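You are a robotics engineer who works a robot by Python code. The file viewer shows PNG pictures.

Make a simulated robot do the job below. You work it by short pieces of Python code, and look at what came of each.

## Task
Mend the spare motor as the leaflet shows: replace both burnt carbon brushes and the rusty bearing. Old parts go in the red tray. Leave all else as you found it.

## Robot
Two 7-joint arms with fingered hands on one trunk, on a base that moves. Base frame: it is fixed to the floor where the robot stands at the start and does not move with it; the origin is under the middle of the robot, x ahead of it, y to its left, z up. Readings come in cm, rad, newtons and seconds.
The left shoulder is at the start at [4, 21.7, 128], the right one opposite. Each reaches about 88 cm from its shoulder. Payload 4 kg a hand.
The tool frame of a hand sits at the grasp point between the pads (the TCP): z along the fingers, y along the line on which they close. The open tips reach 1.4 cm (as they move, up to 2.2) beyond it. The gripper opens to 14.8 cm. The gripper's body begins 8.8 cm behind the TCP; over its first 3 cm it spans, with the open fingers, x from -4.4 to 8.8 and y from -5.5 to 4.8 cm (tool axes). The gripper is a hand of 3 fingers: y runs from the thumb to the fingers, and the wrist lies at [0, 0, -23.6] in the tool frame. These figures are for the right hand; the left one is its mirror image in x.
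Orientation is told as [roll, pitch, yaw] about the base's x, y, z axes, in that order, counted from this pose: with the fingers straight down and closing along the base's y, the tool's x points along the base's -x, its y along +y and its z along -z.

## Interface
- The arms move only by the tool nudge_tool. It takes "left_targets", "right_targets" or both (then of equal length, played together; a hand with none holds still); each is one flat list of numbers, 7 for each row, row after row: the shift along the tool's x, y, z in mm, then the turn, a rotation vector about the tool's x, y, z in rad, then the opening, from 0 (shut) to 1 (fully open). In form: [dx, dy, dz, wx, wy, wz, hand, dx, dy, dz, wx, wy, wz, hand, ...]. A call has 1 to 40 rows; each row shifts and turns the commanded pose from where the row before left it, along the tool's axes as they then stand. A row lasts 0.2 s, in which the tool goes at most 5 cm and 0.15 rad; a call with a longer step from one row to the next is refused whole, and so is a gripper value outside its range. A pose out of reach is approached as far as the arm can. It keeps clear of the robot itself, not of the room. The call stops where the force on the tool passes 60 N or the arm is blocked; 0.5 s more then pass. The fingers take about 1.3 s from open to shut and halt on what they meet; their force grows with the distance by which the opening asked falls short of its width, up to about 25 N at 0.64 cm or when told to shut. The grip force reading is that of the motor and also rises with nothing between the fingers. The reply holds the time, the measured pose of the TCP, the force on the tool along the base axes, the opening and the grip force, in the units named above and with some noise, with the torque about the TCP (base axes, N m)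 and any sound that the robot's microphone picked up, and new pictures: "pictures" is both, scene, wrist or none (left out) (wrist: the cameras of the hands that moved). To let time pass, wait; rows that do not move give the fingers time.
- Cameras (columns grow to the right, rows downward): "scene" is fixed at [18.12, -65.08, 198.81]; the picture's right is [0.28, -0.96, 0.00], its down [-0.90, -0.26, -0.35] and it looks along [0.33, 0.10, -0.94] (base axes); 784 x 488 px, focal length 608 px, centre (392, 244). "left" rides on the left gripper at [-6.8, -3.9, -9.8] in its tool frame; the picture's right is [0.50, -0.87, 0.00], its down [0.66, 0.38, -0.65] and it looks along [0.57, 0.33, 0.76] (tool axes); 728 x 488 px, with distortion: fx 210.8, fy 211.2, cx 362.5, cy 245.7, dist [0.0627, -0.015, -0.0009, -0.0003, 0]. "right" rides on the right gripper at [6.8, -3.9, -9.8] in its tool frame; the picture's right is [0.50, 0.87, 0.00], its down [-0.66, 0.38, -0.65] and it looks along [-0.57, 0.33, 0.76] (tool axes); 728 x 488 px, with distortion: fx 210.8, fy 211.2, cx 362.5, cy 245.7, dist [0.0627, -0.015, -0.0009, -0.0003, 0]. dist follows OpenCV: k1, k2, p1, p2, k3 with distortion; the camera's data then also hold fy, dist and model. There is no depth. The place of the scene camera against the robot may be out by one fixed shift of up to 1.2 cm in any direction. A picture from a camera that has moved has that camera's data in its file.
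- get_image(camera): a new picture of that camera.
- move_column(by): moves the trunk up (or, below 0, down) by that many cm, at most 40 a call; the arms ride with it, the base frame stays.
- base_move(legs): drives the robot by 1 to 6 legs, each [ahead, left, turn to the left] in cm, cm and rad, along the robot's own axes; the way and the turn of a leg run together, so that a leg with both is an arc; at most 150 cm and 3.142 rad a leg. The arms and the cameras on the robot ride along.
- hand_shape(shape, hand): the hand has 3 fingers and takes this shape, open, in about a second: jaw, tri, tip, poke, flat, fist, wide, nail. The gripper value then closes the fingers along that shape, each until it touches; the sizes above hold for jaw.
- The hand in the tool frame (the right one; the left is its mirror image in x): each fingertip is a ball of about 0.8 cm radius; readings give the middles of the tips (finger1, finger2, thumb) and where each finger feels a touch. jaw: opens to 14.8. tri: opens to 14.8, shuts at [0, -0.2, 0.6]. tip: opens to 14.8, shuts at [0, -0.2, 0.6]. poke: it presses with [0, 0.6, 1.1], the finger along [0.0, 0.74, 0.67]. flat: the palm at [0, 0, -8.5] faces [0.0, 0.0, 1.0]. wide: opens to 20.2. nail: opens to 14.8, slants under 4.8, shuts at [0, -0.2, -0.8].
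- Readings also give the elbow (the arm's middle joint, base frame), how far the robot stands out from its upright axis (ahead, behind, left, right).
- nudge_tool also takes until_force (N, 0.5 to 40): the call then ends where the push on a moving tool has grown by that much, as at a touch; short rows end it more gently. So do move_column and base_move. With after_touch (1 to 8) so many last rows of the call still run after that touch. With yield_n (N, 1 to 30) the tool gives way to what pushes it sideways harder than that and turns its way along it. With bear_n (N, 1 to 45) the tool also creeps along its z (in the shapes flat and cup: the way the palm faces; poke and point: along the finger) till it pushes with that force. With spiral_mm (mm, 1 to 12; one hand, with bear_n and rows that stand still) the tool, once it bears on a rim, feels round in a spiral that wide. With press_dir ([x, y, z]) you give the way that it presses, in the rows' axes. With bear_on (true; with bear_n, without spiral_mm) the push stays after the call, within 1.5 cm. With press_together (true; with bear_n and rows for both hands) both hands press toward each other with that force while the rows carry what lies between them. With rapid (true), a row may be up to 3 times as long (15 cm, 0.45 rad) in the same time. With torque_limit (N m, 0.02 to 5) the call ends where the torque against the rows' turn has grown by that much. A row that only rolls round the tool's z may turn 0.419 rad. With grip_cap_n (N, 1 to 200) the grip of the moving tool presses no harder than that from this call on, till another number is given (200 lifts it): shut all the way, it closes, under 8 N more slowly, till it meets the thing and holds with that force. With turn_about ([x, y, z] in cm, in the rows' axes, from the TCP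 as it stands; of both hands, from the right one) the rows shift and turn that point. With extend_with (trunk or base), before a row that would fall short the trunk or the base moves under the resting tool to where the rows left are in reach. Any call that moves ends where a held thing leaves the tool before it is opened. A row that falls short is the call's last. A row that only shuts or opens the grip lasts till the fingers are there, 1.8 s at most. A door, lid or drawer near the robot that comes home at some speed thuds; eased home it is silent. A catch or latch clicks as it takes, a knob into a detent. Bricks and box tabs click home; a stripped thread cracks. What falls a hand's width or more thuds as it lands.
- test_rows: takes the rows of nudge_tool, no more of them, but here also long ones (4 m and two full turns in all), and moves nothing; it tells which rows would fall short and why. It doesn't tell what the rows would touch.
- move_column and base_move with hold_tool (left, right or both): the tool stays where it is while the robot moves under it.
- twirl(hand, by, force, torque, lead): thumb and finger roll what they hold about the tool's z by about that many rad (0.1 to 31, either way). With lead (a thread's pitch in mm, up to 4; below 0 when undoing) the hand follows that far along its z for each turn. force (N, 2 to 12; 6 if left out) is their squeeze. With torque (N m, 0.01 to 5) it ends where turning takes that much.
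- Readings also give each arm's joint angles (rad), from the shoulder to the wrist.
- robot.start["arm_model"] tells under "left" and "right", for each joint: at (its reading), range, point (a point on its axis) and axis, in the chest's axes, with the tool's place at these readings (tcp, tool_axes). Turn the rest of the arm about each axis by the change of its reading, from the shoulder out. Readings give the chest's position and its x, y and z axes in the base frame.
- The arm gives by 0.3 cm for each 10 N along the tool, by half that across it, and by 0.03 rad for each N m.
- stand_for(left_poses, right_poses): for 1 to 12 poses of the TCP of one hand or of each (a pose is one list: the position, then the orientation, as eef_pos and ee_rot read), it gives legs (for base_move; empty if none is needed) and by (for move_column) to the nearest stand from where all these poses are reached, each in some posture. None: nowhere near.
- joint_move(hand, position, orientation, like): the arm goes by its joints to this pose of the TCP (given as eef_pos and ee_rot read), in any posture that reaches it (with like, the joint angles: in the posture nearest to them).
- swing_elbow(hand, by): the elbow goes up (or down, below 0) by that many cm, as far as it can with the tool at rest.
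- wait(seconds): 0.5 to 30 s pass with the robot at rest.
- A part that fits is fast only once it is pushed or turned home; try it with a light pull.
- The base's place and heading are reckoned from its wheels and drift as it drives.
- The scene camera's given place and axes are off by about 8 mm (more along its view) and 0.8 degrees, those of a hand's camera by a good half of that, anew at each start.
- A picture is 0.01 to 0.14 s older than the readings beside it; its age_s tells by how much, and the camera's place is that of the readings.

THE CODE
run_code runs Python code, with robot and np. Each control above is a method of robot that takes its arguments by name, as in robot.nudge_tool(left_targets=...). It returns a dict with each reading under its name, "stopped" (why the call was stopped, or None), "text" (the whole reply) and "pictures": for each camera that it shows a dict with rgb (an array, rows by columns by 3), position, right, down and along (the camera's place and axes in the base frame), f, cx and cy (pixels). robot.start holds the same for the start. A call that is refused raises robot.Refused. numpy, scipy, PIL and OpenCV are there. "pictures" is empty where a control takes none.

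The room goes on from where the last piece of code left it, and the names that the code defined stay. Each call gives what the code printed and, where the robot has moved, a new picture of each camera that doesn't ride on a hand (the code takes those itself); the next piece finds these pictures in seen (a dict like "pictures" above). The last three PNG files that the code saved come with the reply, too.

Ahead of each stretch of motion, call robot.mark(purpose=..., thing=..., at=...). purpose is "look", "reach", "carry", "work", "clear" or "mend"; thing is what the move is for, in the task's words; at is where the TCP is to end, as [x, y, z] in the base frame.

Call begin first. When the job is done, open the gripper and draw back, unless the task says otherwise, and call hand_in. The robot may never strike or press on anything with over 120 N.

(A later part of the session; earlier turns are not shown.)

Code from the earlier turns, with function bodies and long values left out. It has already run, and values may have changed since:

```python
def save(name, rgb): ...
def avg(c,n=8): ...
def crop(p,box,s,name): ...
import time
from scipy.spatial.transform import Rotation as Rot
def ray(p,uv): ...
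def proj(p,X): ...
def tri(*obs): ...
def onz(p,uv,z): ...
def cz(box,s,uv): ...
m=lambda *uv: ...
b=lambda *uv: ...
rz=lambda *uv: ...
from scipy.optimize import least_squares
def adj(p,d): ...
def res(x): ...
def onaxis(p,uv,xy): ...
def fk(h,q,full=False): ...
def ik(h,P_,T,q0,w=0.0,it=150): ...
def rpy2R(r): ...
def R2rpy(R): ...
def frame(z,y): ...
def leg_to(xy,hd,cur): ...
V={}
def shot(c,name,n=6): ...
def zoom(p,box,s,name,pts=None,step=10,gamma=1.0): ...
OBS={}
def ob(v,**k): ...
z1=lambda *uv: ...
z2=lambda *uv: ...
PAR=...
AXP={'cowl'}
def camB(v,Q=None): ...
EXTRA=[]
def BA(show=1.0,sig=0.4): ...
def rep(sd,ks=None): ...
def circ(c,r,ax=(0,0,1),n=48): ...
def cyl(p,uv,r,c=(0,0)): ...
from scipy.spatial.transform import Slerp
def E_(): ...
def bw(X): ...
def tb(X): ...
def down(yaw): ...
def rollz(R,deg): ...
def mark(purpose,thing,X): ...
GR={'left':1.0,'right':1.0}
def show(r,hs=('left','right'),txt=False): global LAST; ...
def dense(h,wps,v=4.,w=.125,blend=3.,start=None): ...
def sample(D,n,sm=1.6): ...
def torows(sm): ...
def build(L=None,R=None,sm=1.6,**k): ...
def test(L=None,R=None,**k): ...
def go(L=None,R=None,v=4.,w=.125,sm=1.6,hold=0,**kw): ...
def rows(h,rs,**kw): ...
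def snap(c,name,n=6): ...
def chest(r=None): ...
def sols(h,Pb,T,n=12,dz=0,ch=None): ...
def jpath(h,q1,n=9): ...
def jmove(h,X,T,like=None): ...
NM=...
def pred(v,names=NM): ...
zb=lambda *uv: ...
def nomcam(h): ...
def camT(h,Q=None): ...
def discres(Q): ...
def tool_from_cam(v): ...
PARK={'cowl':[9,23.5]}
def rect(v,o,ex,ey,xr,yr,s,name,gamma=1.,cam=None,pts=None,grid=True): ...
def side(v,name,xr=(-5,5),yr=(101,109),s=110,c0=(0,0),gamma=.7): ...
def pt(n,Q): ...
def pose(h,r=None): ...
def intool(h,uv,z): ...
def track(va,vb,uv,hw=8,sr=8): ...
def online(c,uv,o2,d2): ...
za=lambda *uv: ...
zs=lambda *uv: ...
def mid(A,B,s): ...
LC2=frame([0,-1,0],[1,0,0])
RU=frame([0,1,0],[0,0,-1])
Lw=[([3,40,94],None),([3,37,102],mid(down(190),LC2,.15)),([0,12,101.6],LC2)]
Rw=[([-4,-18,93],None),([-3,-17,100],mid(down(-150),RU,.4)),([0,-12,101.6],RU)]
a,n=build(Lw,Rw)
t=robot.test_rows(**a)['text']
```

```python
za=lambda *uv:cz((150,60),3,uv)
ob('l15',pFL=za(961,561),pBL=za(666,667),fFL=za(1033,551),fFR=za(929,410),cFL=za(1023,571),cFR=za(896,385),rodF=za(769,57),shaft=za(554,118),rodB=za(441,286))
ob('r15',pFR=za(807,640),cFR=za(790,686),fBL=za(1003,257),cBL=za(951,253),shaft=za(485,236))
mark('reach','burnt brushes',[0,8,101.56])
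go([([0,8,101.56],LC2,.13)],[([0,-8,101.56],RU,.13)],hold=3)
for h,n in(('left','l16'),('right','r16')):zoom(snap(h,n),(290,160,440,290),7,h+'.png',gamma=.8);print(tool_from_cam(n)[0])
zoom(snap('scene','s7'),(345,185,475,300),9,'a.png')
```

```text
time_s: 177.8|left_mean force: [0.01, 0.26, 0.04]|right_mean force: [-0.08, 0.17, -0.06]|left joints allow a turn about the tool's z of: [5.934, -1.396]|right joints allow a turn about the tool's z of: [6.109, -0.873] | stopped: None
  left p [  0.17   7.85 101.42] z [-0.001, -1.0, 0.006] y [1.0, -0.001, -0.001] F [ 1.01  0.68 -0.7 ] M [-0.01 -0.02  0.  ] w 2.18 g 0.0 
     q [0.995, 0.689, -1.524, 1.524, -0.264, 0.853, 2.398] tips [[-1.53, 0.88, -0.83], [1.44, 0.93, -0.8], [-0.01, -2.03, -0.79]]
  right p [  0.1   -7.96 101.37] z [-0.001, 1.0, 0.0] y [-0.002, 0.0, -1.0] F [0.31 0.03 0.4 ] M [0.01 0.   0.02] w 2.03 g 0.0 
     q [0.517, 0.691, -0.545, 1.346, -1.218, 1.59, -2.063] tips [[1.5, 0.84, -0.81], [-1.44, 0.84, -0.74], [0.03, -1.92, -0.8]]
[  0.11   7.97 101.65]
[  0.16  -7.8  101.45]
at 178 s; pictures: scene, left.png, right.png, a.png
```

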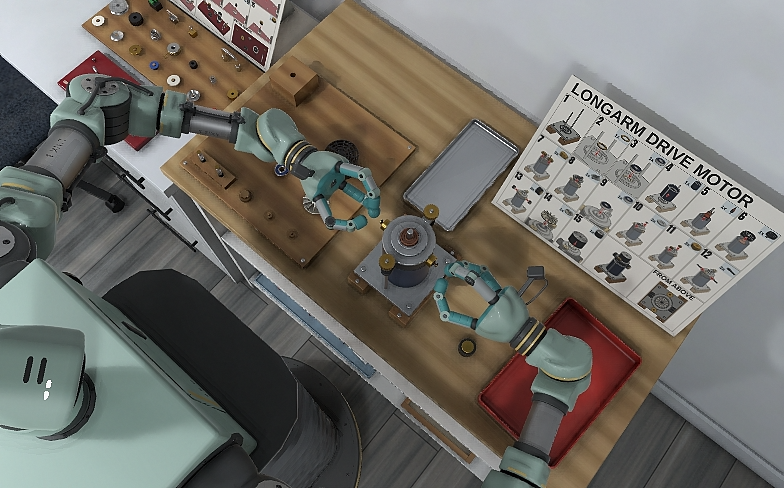

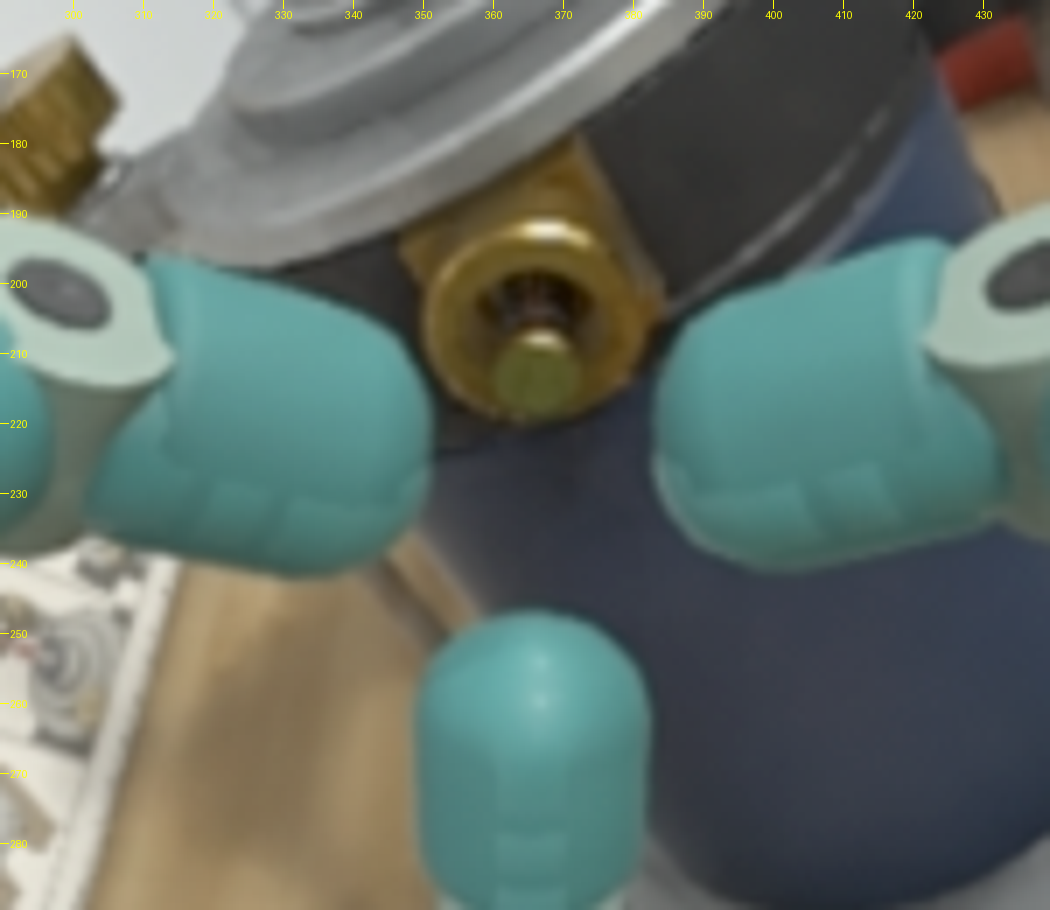

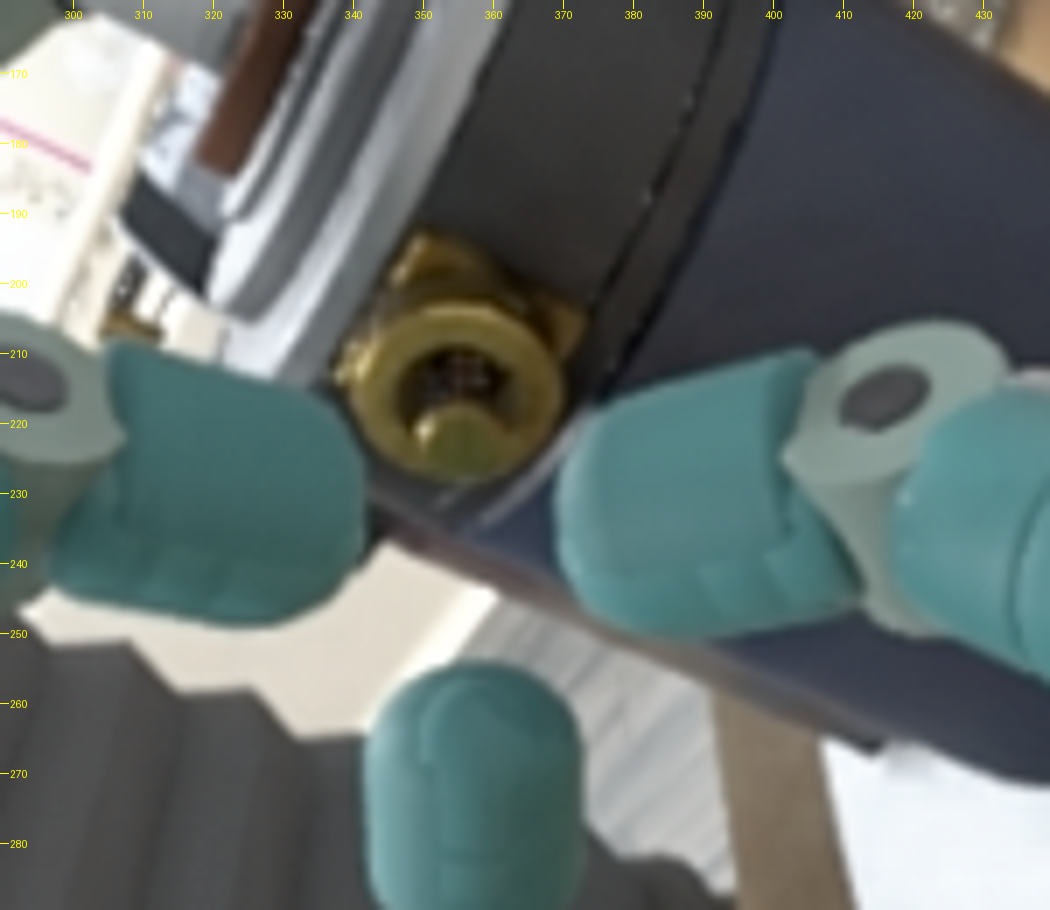

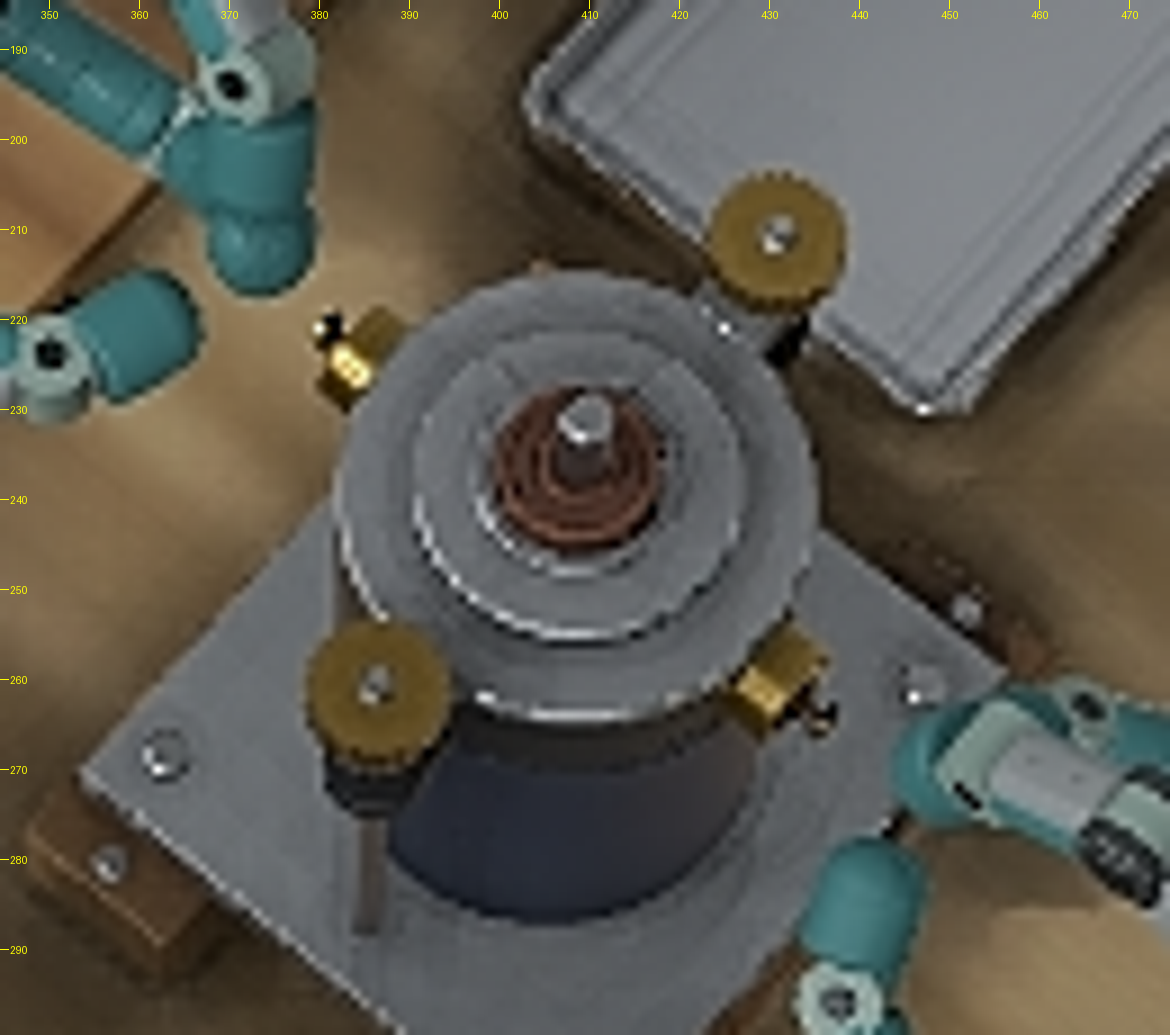

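```python
_pt2=pt
def pt(n,Q):
    if n in('holdL','holdR'):return np.array([0,Q['hold'][0]*(1 if n=='holdL' else -1),Q['cap'][1]])
    if n in('termL','termR'):return np.array([0,Q['term'][0]*(1 if n=='termL' else -1),Q['cap'][1]])
    return _pt2(n,Q)
PAR['hold']=np.array([5.3]);PAR['term']=np.array([6.2])
za=lambda *uv:cz((290,160),7,uv)
ob('l16',holdL=za(537,322),termL=za(537,379));ob('r16',holdR=za(456,392),termR=za(461,444))
za=lambda *uv:cz((290,130),7,uv)
ob('l13',holdL=za(532,364),termL=za(526,401));ob('r13',holdR=za(493,440),termR=za(490,476))
NM+=['shaft','holdL','holdR']
for h,n in(('left','l16'),('right','r16')):zoom(V[n],(200,50,600,350),3.5,h+'.png',pred(n,NM),gamma=.8)
```

```text
at 178 s; pictures: left.png, right.png
```

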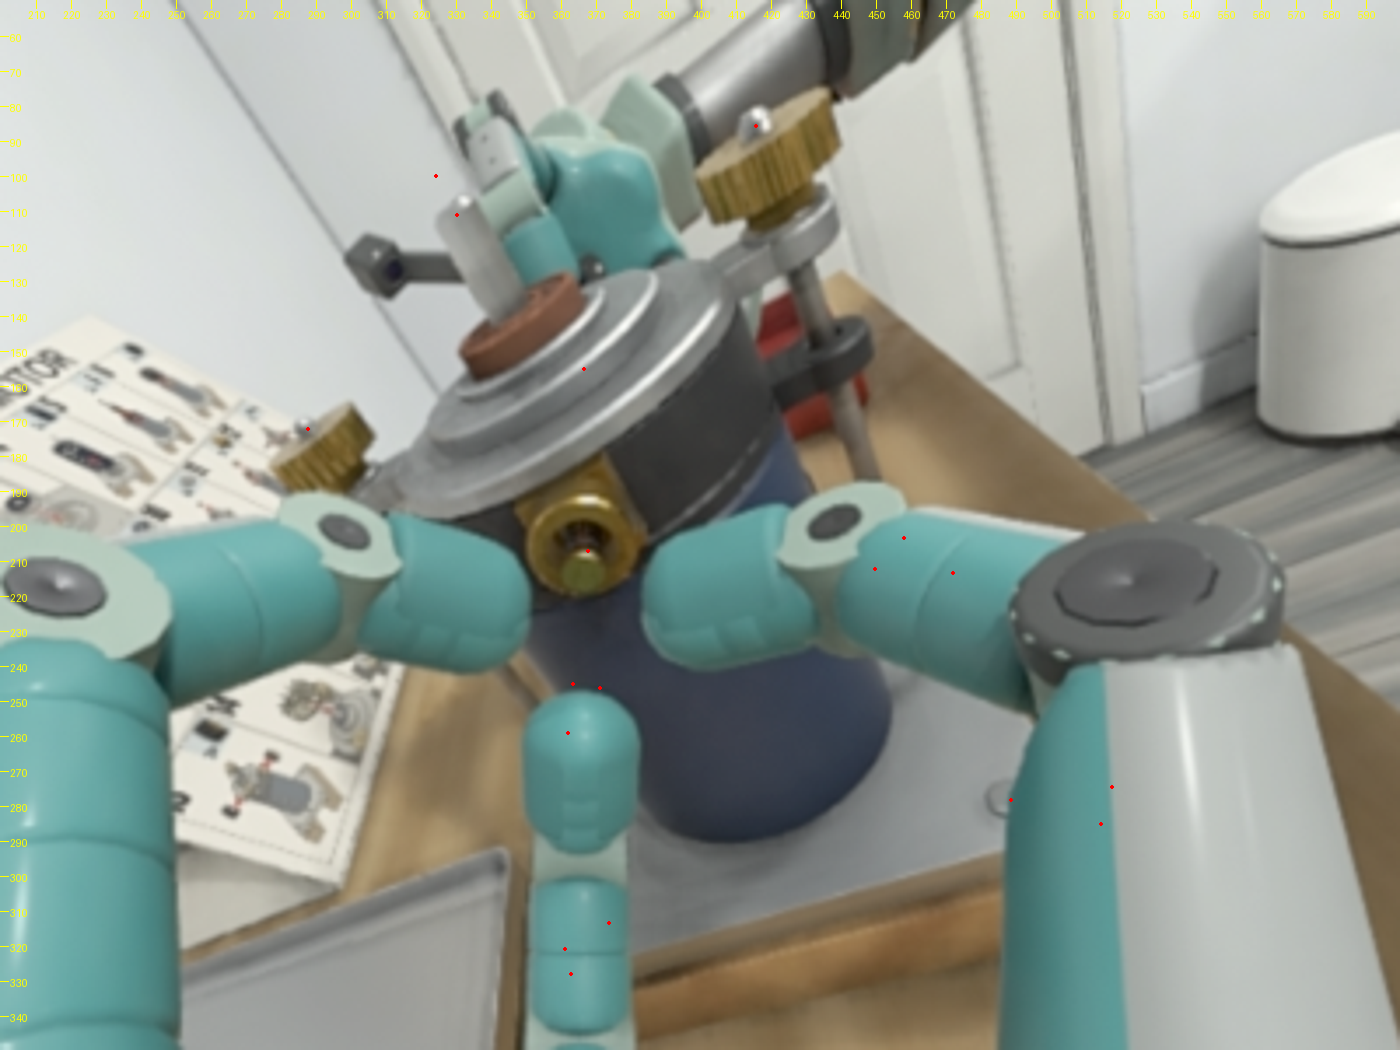

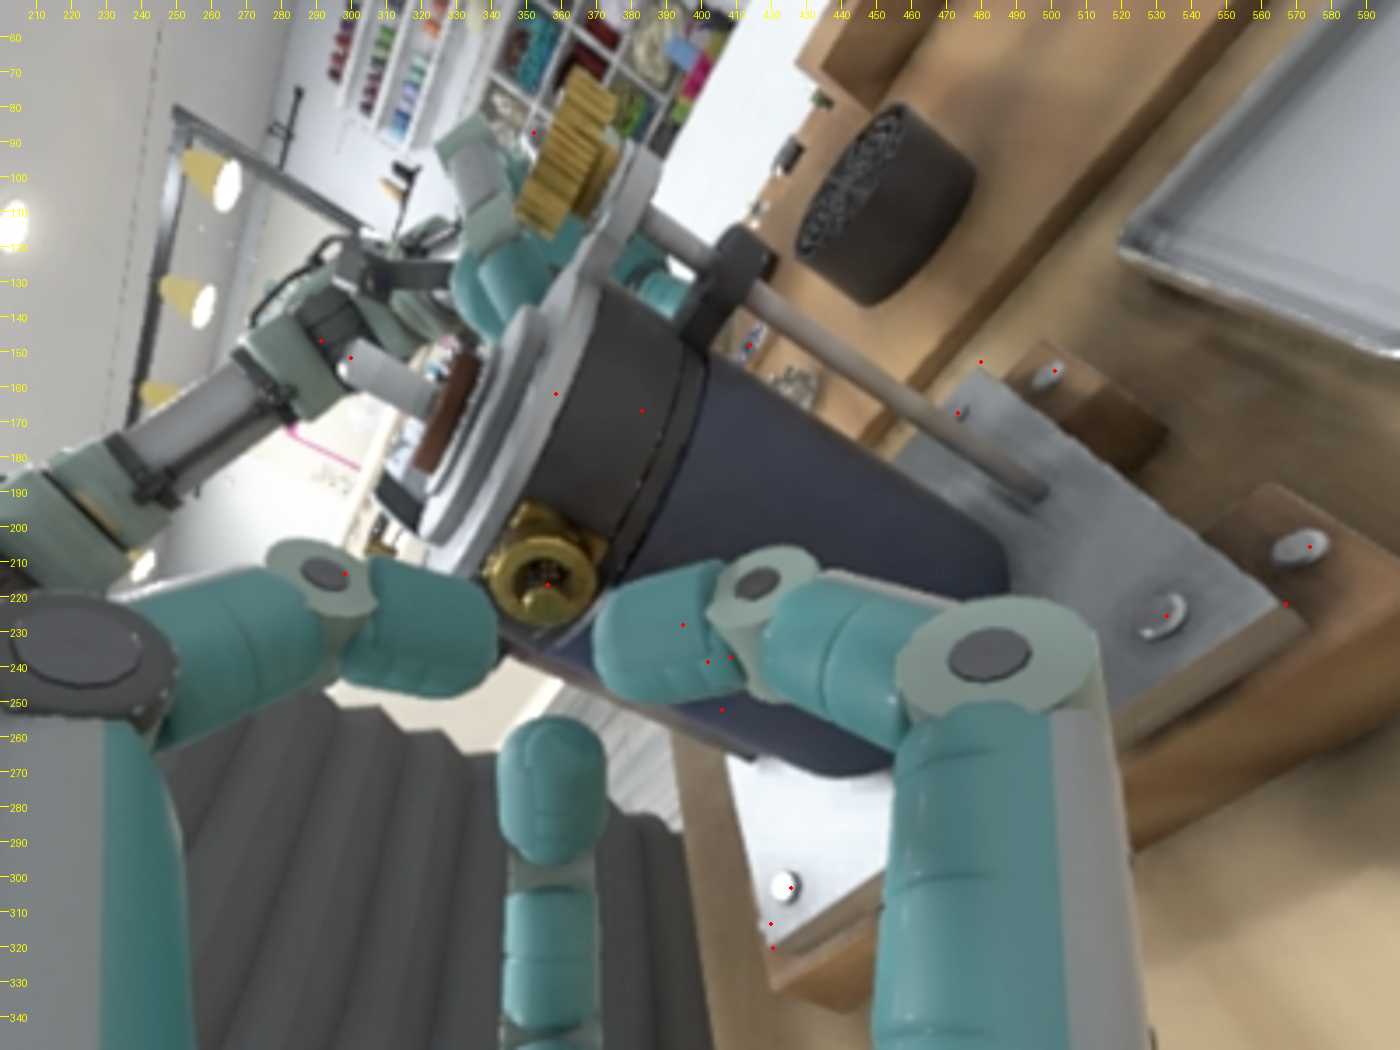

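```python
za=lambda *uv:cz((200,50),3.5,uv)
ob('l16',rodF=za(755,118),shaft=za(455,208),rodB=za(302,425))
ob('r16',pBR=za(1162,616),fBR=za(1301,548),cBR=za(1279,603),fBL=za(1049,375),cBL=za(977,367),pFR=za(786,887),cFR=za(766,947),shaft=za(347,357))
NSIG=[.08,.0025]
def BA(show=1.0,sig=0.4):
    for (v,n) in OBS:
        if V[v]['cam']!='scene' and 'n_'+v not in PAR: PAR['n_'+v]=np.zeros(6)
    use=[]
    for n in sorted({n for v,n in OBS}):
        try: pt(n,PAR);use.append(n)
        except KeyError:
            o=[(camB(v),uv) for (v,k),uv in OBS.items() if k==n]
            if len(o)>1: X=tri(*o)[0];PAR[n]=X[2:] if n in AXP else X;use.append(n)
    ks=list(PAR);ix=np.cumsum([0]+[len(PAR[k]) for k in ks]);x0=np.concatenate([PAR[k] for k in ks])
    un=lambda x:{k:x[ix[i]:ix[i+1]] for i,k in enumerate(ks)}
    byv={}
    for (v,n),uv in OBS.items():
        if n in use: byv.setdefault(v,[]).append((n,uv))
    eps=sorted(int(k[2:]) for k in ks if k.startswith('ep'))
    def f(x):
        Q=un(x);o=[]
        for v,l in byv.items():o.append(((proj(camB(v,Q),np.array([pt(n,Q) for n,_ in l]))-np.array([uv for _,uv in l]))/sig).ravel())
        o+=[Q['scene'][:3]/1.5,Q['scene'][3:]/.015]
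        for c in('left','right'):o+=[Q[c][:3]/.5,Q[c][3:]/.015]
        for k in ks:
            if k.startswith('n_'):o+=[Q[k][:3]/NSIG[0],Q[k][3:]/NSIG[1]]
        for a,b_ in zip(eps,eps[1:]):o.append((Q['ep%d'%a]-Q['ep%d'%b_])/[1.5,1.5,.02])
        for g in EXTRA:o.append(np.atleast_1d(g(Q)))
        o.append((x-x0)/100);return np.concatenate(o)
    so=least_squares(f,x0,loss='soft_l1',f_scale=2,x_scale='jac',max_nfev=12);Q=un(so.x);PAR.update(Q)
    sd=un(np.sqrt(np.diag(np.linalg.inv(so.jac.T@so.jac))));print('cost',round(so.cost,1),'n',len(OBS))
    for v,l in byv.items():
        for n,uv in l:
            e=proj(camB(v),pt(n,PAR))-uv
            if np.linalg.norm(e)>show:print('  res',v,n,e)
    return sd
def true_tool(v):
    c=camB(v);t=camT(c['cam']);Rc=np.stack([c['right'],c['down'],c['along']],1);Rt=np.stack([t['right'],t['down'],t['along']],1);T=Rc@Rt.T;return c['position']-T@t['position'],T
t0=time.time();sd=BA();rep(sd,['p','bz','left','right','ep1','cap','hold','term','shaft','newb','nb1','nb2']);print(time.time()-t0)
for v in V:
    if 'n_'+v in PAR and V[v].get('tool'):print(v,true_tool(v)[0],'cam err',tool_from_cam(v)[0]-true_tool(v)[0],'read err',tb(V[v]['tool'][0])-true_tool(v)[0],sd['n_'+v][:3])
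```

```text
cost 80.1 n 158
  res l10 cBR [-0.87 -0.77]
p [ 5.62  5.4  90.3 ] +- [0.02 0.02 0.05]
bz [87.31] +- [0.07]
left [-0.12  0.48  0.39] [ 0.21 -0.16 -0.06] +- [0.03 0.04 0.06] [0.09 0.08 0.08]
right [ 0.25 -0.   -0.59] [-0.12  0.19 -0.22] +- [0.04 0.05 0.08] [0.09 0.1  0.09]
ep1 [ 54.03 -60.11] -24.46 +- [0.03 0.03] 0.08
cap [  6.44 101.57] +- [0.06 0.03]
hold [5.22] +- [0.05]
term [6.17] +- [0.05]
shaft [106.88] +- [0.04]
newb [ 0.21 31.85 88.07] +- [0.05 0.1  0.1 ]
nb1 [-8.49 39.8  91.83] +- [0.08 0.18 0.18]
nb2 [-8.49 44.79 91.84] +- [0.08 0.19 0.18]
5.840231657028198
r2 [  0.28 -18.74 101.26] cam err [0.05 0.01 0.11] read err [ 0.08 -0.11  0.01] [0.06 0.05 0.06]
l2 [  0.44   0.27 112.04] cam err [-0.07  0.    0.06] read err [-0.   -0.06  0.11] [0.04 0.05 0.05]
l3 [ -0.01  -0.1  106.32] cam err [ 0.03  0.01 -0.04] read err [-0.01 -0.04  0.06] [0.04 0.05 0.05]
l5 [ 9.04 23.6  90.19] cam err [0.05 0.05 0.02] read err [ 0.12 -0.05  0.01] [0.07 0.07 0.06]
l6 [ -0.1    0.01 110.45] cam err [-0.05 -0.01 -0.02] read err [ 0.1  -0.05 -0.05] [0.05 0.05 0.05]
l9 [-0.52 22.09 88.79] cam err [-0.01 -0.05 -0.04] read err [0.01 0.05 0.12] [0.06 0.06 0.06]
l10 [  0.05  13.9  101.43] cam err [ 0.05 -0.02 -0.02] read err [ 0.08 -0.1  -0.  ] [0.06 0.05 0.05]
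r9 [ -0.12 -10.53 101.7 ] cam err [-0.01 -0.02 -0.03] read err [ 0.08 -0.14 -0.16] [0.05 0.05 0.05]
l11 [ -0.01   6.3  101.62] cam err [ 0.01  0.03 -0.13] read err [ 0.19 -0.18  0.12] [0.07 0.06 0.06]
r10 [  0.09  -6.11 101.52] cam err [ 0.08 -0.02  0.08] read err [ 0.   -0.21  0.03] [0.08 0.06 0.06]
l13 [  0.04  11.66 101.5 ] cam err [-0.    0.02 -0.05] read err [ 0.03 -0.15 -0.08] [0.06 0.07 0.06]
r13 [  0.04 -11.52 101.72] cam err [ 0.04  0.01 -0.01] read err [-0.07 -0.02 -0.16] [0.05 0.08 0.06]
l15 [  0.15  11.89 101.61] cam err [-0.03 -0.01  0.02] read err [ 0.01 -0.   -0.15] [0.05 0.06 0.05]
r15 [  0.13 -12.03 101.65] cam err [-0.17 -0.09  0.08] read err [-0.1  -0.24 -0.05] [0.07 0.06 0.06]
l16 [  0.11   7.9  101.56] cam err [0.03 0.05 0.09] read err [ 0.09 -0.07 -0.14] [0.05 0.06 0.05]
r16 [  0.16  -7.84 101.39] cam err [0.01 0.03 0.06] read err [-0.06 -0.13 -0.02] [0.05 0.05 0.05]
at 178 s; pictures: none, as the robot has not moved
```

```python
def drow(T,d,g,w=(0,0,0)): return list(T.T@np.array(d,float)*10)+list(w)+[g]
p,T=true_tool('r16');d=np.array([0,-5.75,101.46])-p
mark('reach','right burnt brush',[0,-5.3,101.5])
r=rows('right',[drow(T,d*[.7,.4,.7],.09),drow(T,d*[.3,.35,.3],.09),drow(T,d*[0,.25,0],.09)]+[[0,0,1.5,0,0,0,.09]]*7,until_force=2.5)
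zoom(snap('right','r17'),(300,180,420,290),8,'right.png',gamma=.8);print(tool_from_cam('r17')[0])
zoom(snap('scene','s8'),(410,240,470,290),14,'a.png')
```

```text
time_s: 180.6|right_touch: [[0.78, 0.47, -0.12], -, [0.04, -0.91, -0.12]]|right joints allow a turn about the tool's z of: [6.109, -1.047]|stopped in row 10 (right hand): the force on the tool changed by as much as was asked; the commanded pose now lies on the row's line, as far along as the tool got | stopped: stopped in row 10 (right hand): the force on the tool changed by as much as was asked; the commanded pose now lies on the row's line, as far along as the tool got
  right p [  0.01  -5.3  101.53] z [0.001, 1.0, 0.002] y [-0.002, 0.002, -1.0] F [ 0.05 -1.08  0.4 ] M [ 0.02 -0.    0.02] w 1.35 g 0.0 
     q [0.508, 0.658, -0.548, 1.401, -1.229, 1.513, -1.997] tips [[1.17, 0.7, -0.85], [-1.28, 0.7, -0.8], [-0.01, -1.45, -0.81]]
[  0.04  -5.2  101.46]
at 181 s; pictures: scene, right.png, a.png
```

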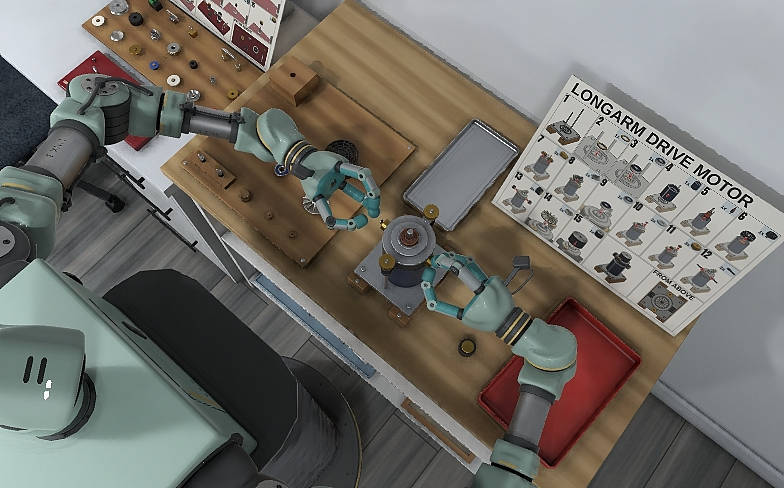

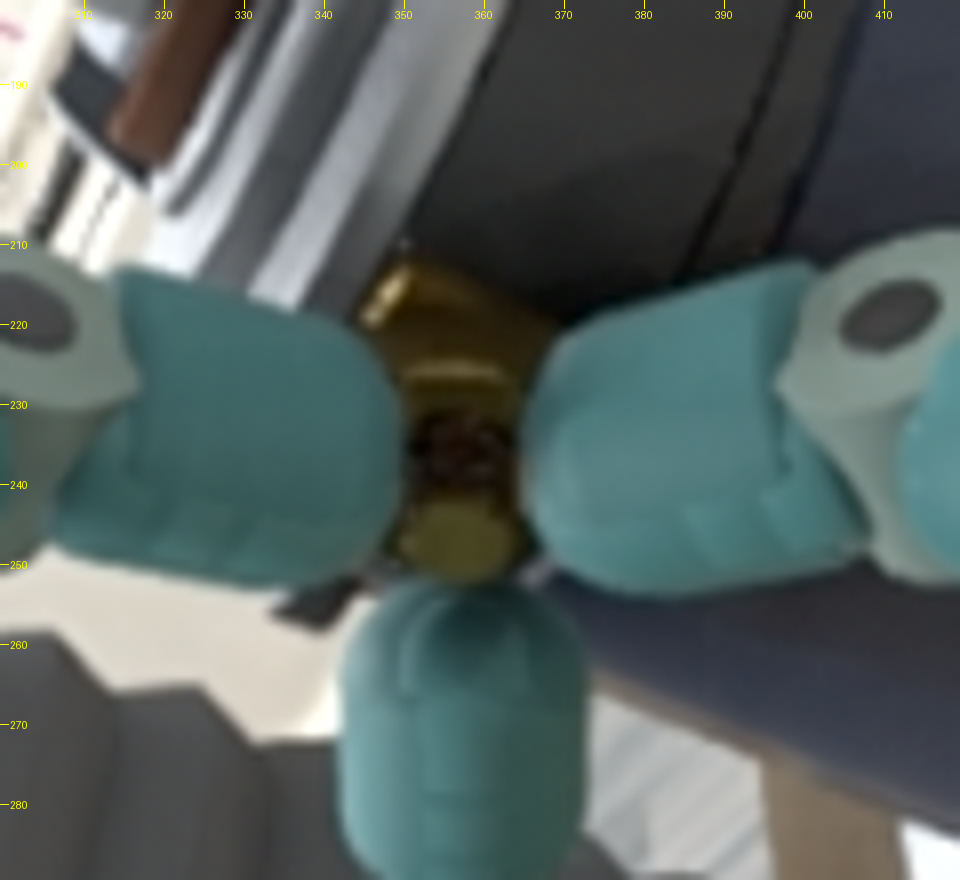

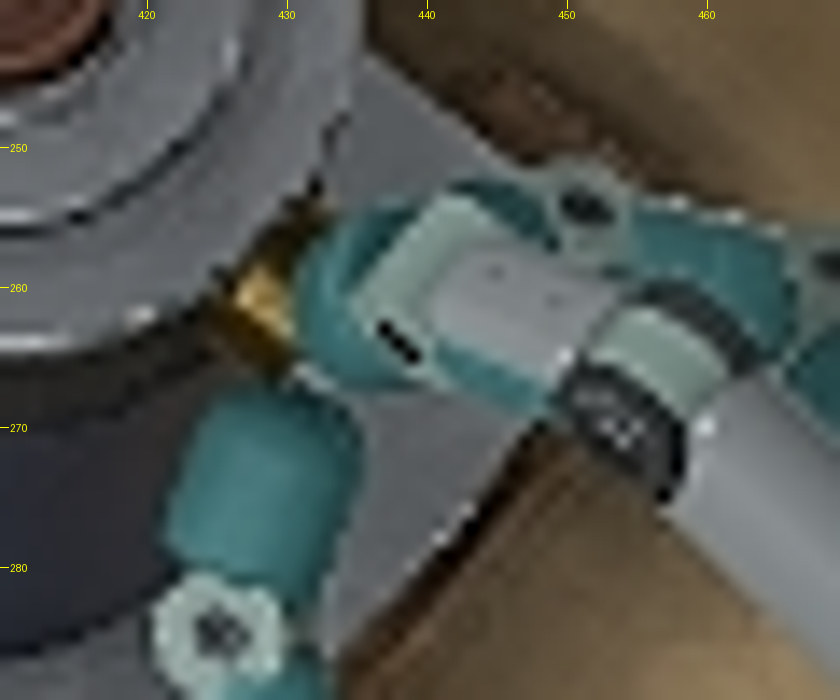

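```python
r=rows('right',[[0,0,0,0,0,0,0]],grip_cap_n=6,bear_n=2)
mark('work','right burnt brush',[0,-7,101.5])
r=rows('right',[[0,0,-3,0,0,0,0]]+[[0,0,-5,0,0,0,0]]*3)
zoom(snap('right','r18'),(300,180,420,290),8,'right.png',gamma=.7);print(tool_from_cam('r18')[0])
zoom(snap('scene','s8'),(410,240,470,290),14,'a.png')
```

```text
time_s: 181.6|right_touch: [[0.3, 0.18, -0.8], [-0.59, 0.58, -0.09], [0.12, -0.47, -0.66]]|right joints allow a turn about the tool's z of: [6.109, -1.047] | stopped: None
  right p [ -0.05  -5.24 101.34] z [-0.001, 1.0, 0.0] y [-0.002, 0.0, -1.0] F [-0.96 -2.96  0.  ] M [-0.04  0.02  0.04] w 0.63 g 6.4 
     q [0.508, 0.658, -0.55, 1.4, -1.229, 1.513, -1.997] tips [[0.94, 0.45, -0.8], [-1.12, 0.7, -0.81], [-0.07, -1.07, -0.86]]
time_s: 182.8|right_touch: [[0.25, 0.12, -0.32], [-0.4, 0.36, -0.22], [-0.13, -0.3, -0.29]]|right joints allow a turn about the tool's z of: [6.109, -0.873] | stopped: None
  right p [ -0.02  -6.99 101.54] z [0.001, 1.0, 0.002] y [-0.002, 0.002, -1.0] F [0.65 0.74 0.1 ] M [-0.02 -0.02  0.03] w 0.42 g 4.4 
     q [0.513, 0.681, -0.546, 1.368, -1.22, 1.559, -2.037] tips [[0.77, 0.39, -0.89], [-0.9, 0.47, -0.92], [0.0, -0.94, -0.87]]
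[  0.04  -7.02 101.48]
at 183 s; pictures: scene, right.png, a.png
```

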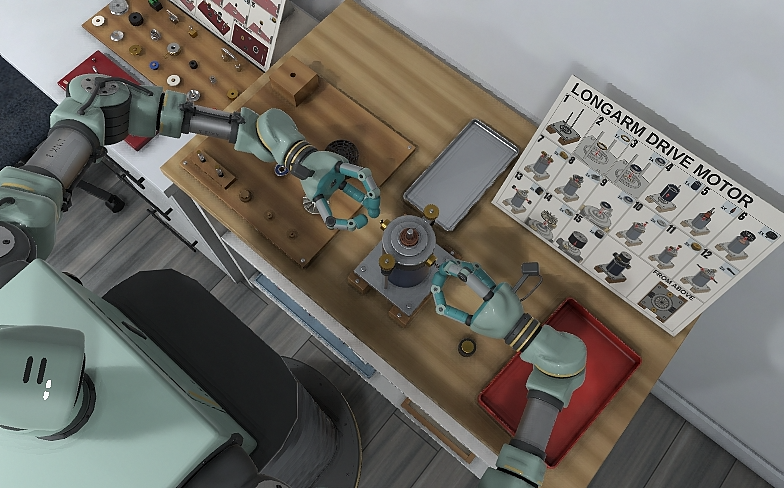

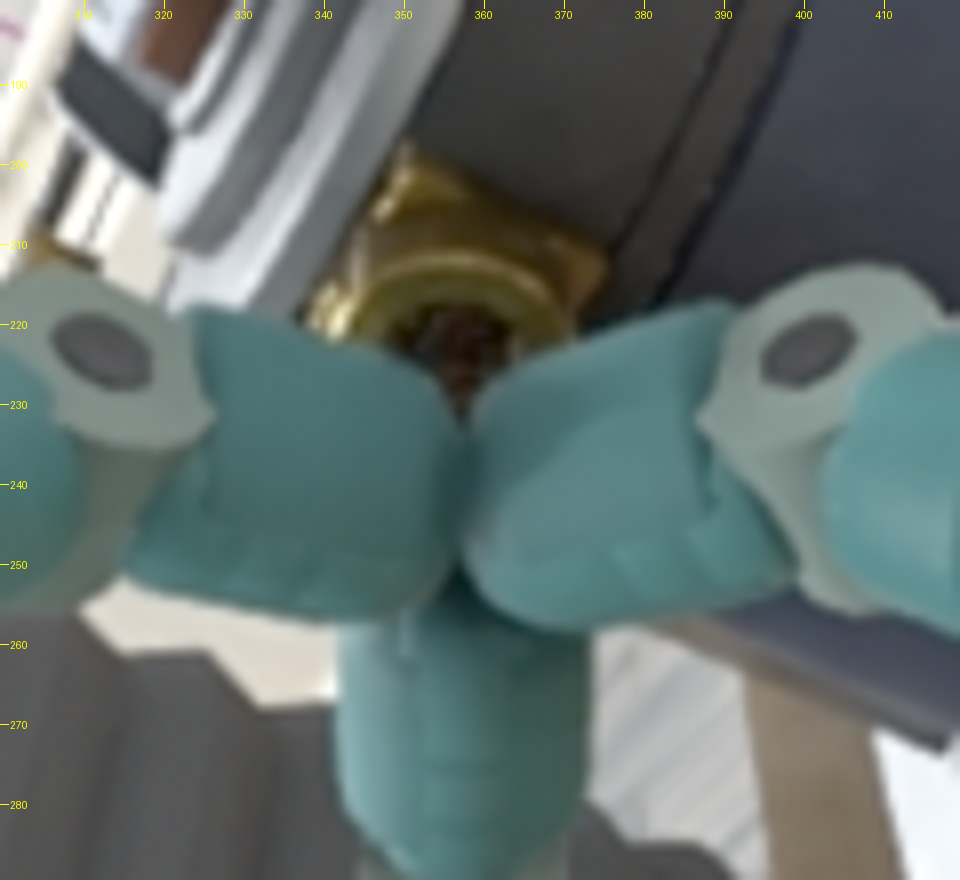

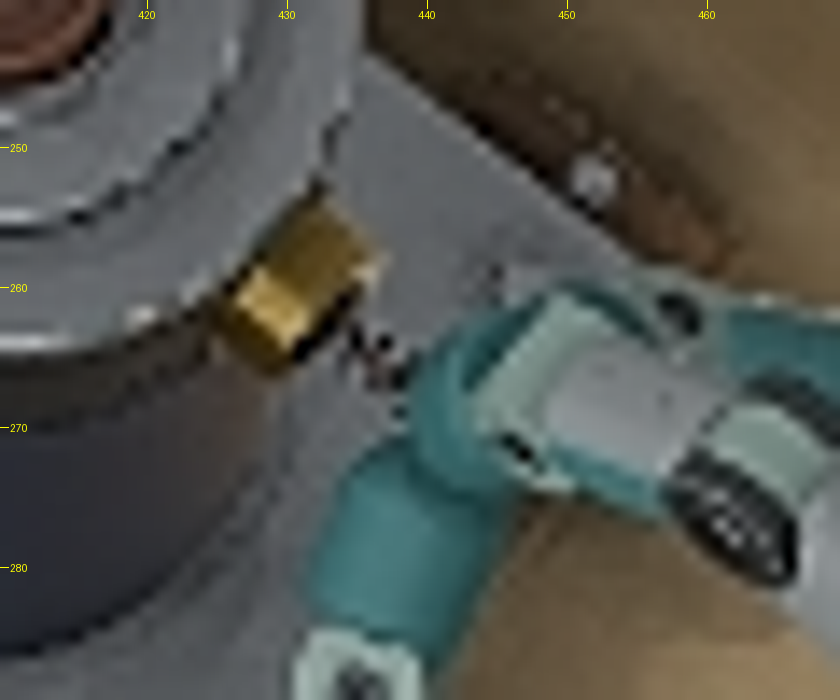

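```python
mark('work','right burnt brush',[0,-10.5,101.5])
r=rows('right',[[0,0,0,0,0,0,.095],[0,0,7,0,0,0,.095],[0,0,7,0,0,0,.095],[0,0,0,0,0,0,.095],[0,0,0,0,0,0,0]],grip_cap_n=6)
zoom(snap('right','r19'),(300,180,420,290),8,'right.png',gamma=.7);print(tool_from_cam('r19')[0])
```

```text
time_s: 185.7|left_mean force: [0.11, 0.21, 0.18]|right_mean force: [0.11, 0.15, -0.02]|right_touch: [[0.35, 0.19, -0.91], [-0.35, 0.35, -0.92], [-0.04, -0.43, -0.91]]|right joints allow a turn about the tool's z of: [6.109, -1.047] | stopped: None
  right p [ -0.04  -5.79 101.46] z [0.001, 1.0, 0.0] y [-0.002, 0.0, -1.0] F [ 0.53 -0.2   0.7 ] M [-0.01 -0.   -0.03] w 0.59 g 6.1 
     q [0.508, 0.663, -0.548, 1.396, -1.225, 1.52, -2.005] tips [[0.81, 0.47, -0.87], [-0.77, 0.5, -0.87], [-0.03, -0.96, -0.91]]
[  0.13  -5.59 101.5 ]
at 186 s; pictures: scene, right.png
```

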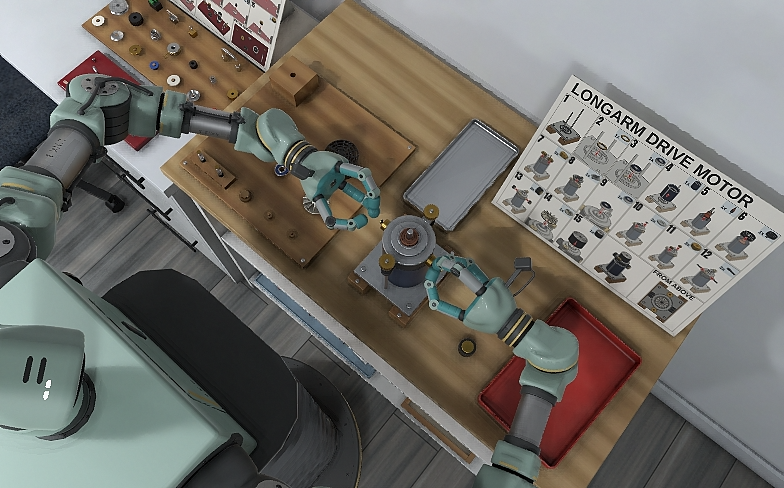

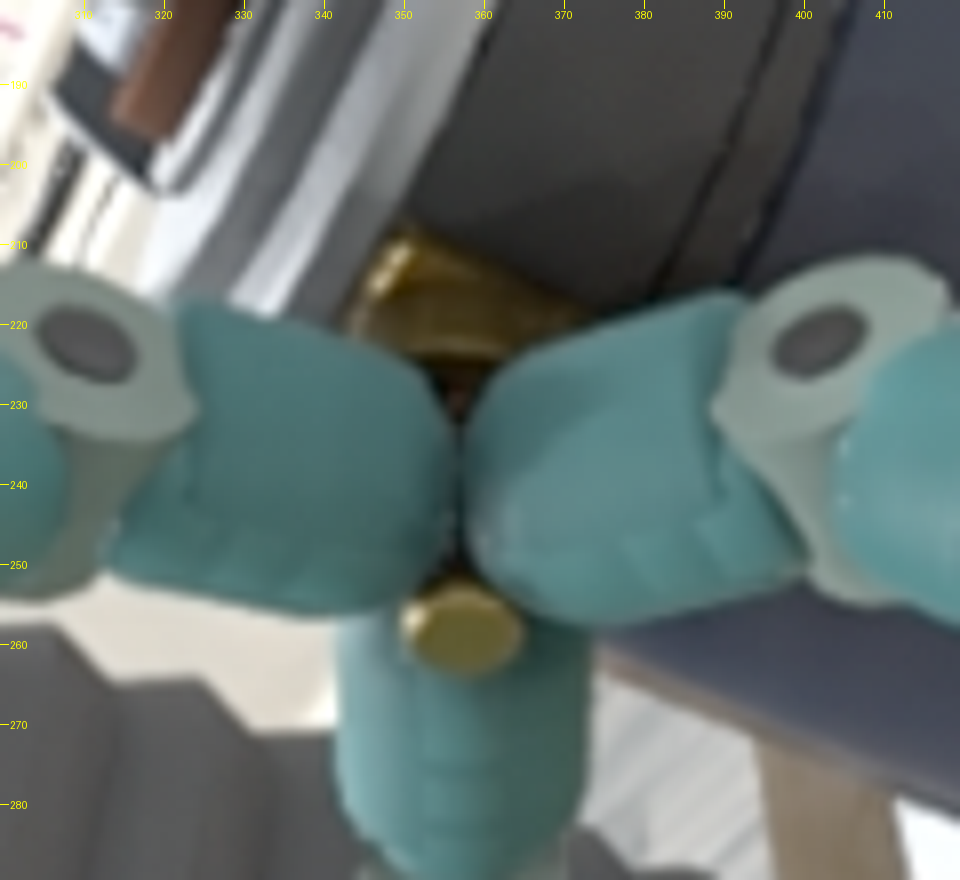

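```python
p,T=true_tool('l16');d=np.array([0.03,5.7,101.55])-p
mark('reach','left burnt brush',[0,5.3,101.55])
r=rows('left',[drow(T,d*[.7,.4,.7],.09),drow(T,d*[.3,.35,.3],.09),drow(T,d*[0,.25,0],.09)]+[[0,0,1.5,0,0,0,.09]]*8,until_force=2.5)
zoom(snap('left','l17'),(305,170,425,280),8,'a.png',gamma=.8);print(tool_from_cam('l17')[0])
if r['stopped'] and abs(tool_from_cam('l17')[0][1]-5.22)<.2:
    r=rows('left',[[0,0,0,0,0,0,0]],grip_cap_n=6,bear_n=2)
    mark('work','left burnt brush',[0,7,101.55])
    r=rows('left',[[0,0,-3,0,0,0,0]]+[[0,0,-5,0,0,0,0]]*3)
    zoom(snap('left','l18'),(305,170,425,280),8,'b.png',gamma=.7);print(tool_from_cam('l18')[0])
    zoom(snap('scene','s9'),(350,195,410,245),14,'c.png')
```

```text
time_s: 188.4|left_touch: [-, [0.71, 0.37, -0.03], [0.21, -0.93, -0.11]]|right_touch: [[0.23, 0.12, -0.92], [-0.32, 0.24, -0.95], [0.02, -0.44, -0.83]]|left joints allow a turn about the tool's z of: [5.934, -1.396]|stopped in row 10 (left hand): the force on the tool changed by as much as was asked; the commanded pose now lies on the row's line, as far along as the tool got | stopped: stopped in row 10 (left hand): the force on the tool changed by as much as was asked; the commanded pose now lies on the row's line, as far along as the tool got
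  left p [  0.01   5.14 101.49] z [-0.002, -1.0, 0.007] y [1.0, -0.002, -0.001] F [ 0.29  0.57 -0.6 ] M [-0.02  0.01  0.  ] w 1.36 g 0.0 
     q [0.995, 0.637, -1.525, 1.529, -0.246, 0.787, 2.416] tips [[-1.31, 0.66, -0.85], [1.21, 0.75, -0.84], [0.0, -1.51, -0.82]]
[ -0.01   5.22 101.51]
time_s: 189.3|left_touch: [[-0.28, 0.36, -0.74], [0.33, 0.35, -0.84], [-0.05, -0.28, -0.79]]|right_touch: [[0.33, 0.21, -0.92], [-0.28, 0.24, -0.81], [-0.02, -0.37, -0.84]]|left joints allow a turn about the tool's z of: [5.934, -1.396] | stopped: None
  left p [  0.04   5.12 101.49] z [-0.002, -1.0, 0.005] y [1.0, -0.002, -0.001] F [-1.05  0.62 -0.5 ] M [0.02 0.01 0.01] w 0.57 g 6.2 
     q [0.995, 0.635, -1.525, 1.527, -0.246, 0.787, 2.416] tips [[-0.92, 0.51, -0.88], [0.83, 0.47, -0.91], [0.09, -0.87, -0.91]]
time_s: 190.6|left_touch: [[-0.34, 0.27, -0.82], [0.3, 0.28, -0.82], [-0.04, -0.33, -0.93]]|right_touch: [[0.34, 0.17, -0.9], [-0.35, 0.2, -0.85], [0.02, -0.43, -0.79]]|left joints allow a turn about the tool's z of: [5.934, -1.396] | stopped: None
  left p [  0.07   6.73 101.55] z [-0.001, -1.0, 0.007] y [1.0, -0.001, -0.001] F [ 0.86 -0.93 -0.1 ] M [-0.03  0.01  0.01] w 0.58 g 5.8 
     q [0.995, 0.67, -1.527, 1.527, -0.253, 0.827, 2.402] tips [[-0.92, 0.51, -0.88], [0.94, 0.54, -0.86], [0.09, -0.87, -0.91]]
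[ -0.03   6.9  101.48]
at 191 s; pictures: scene, a.png, b.png, c.png
```

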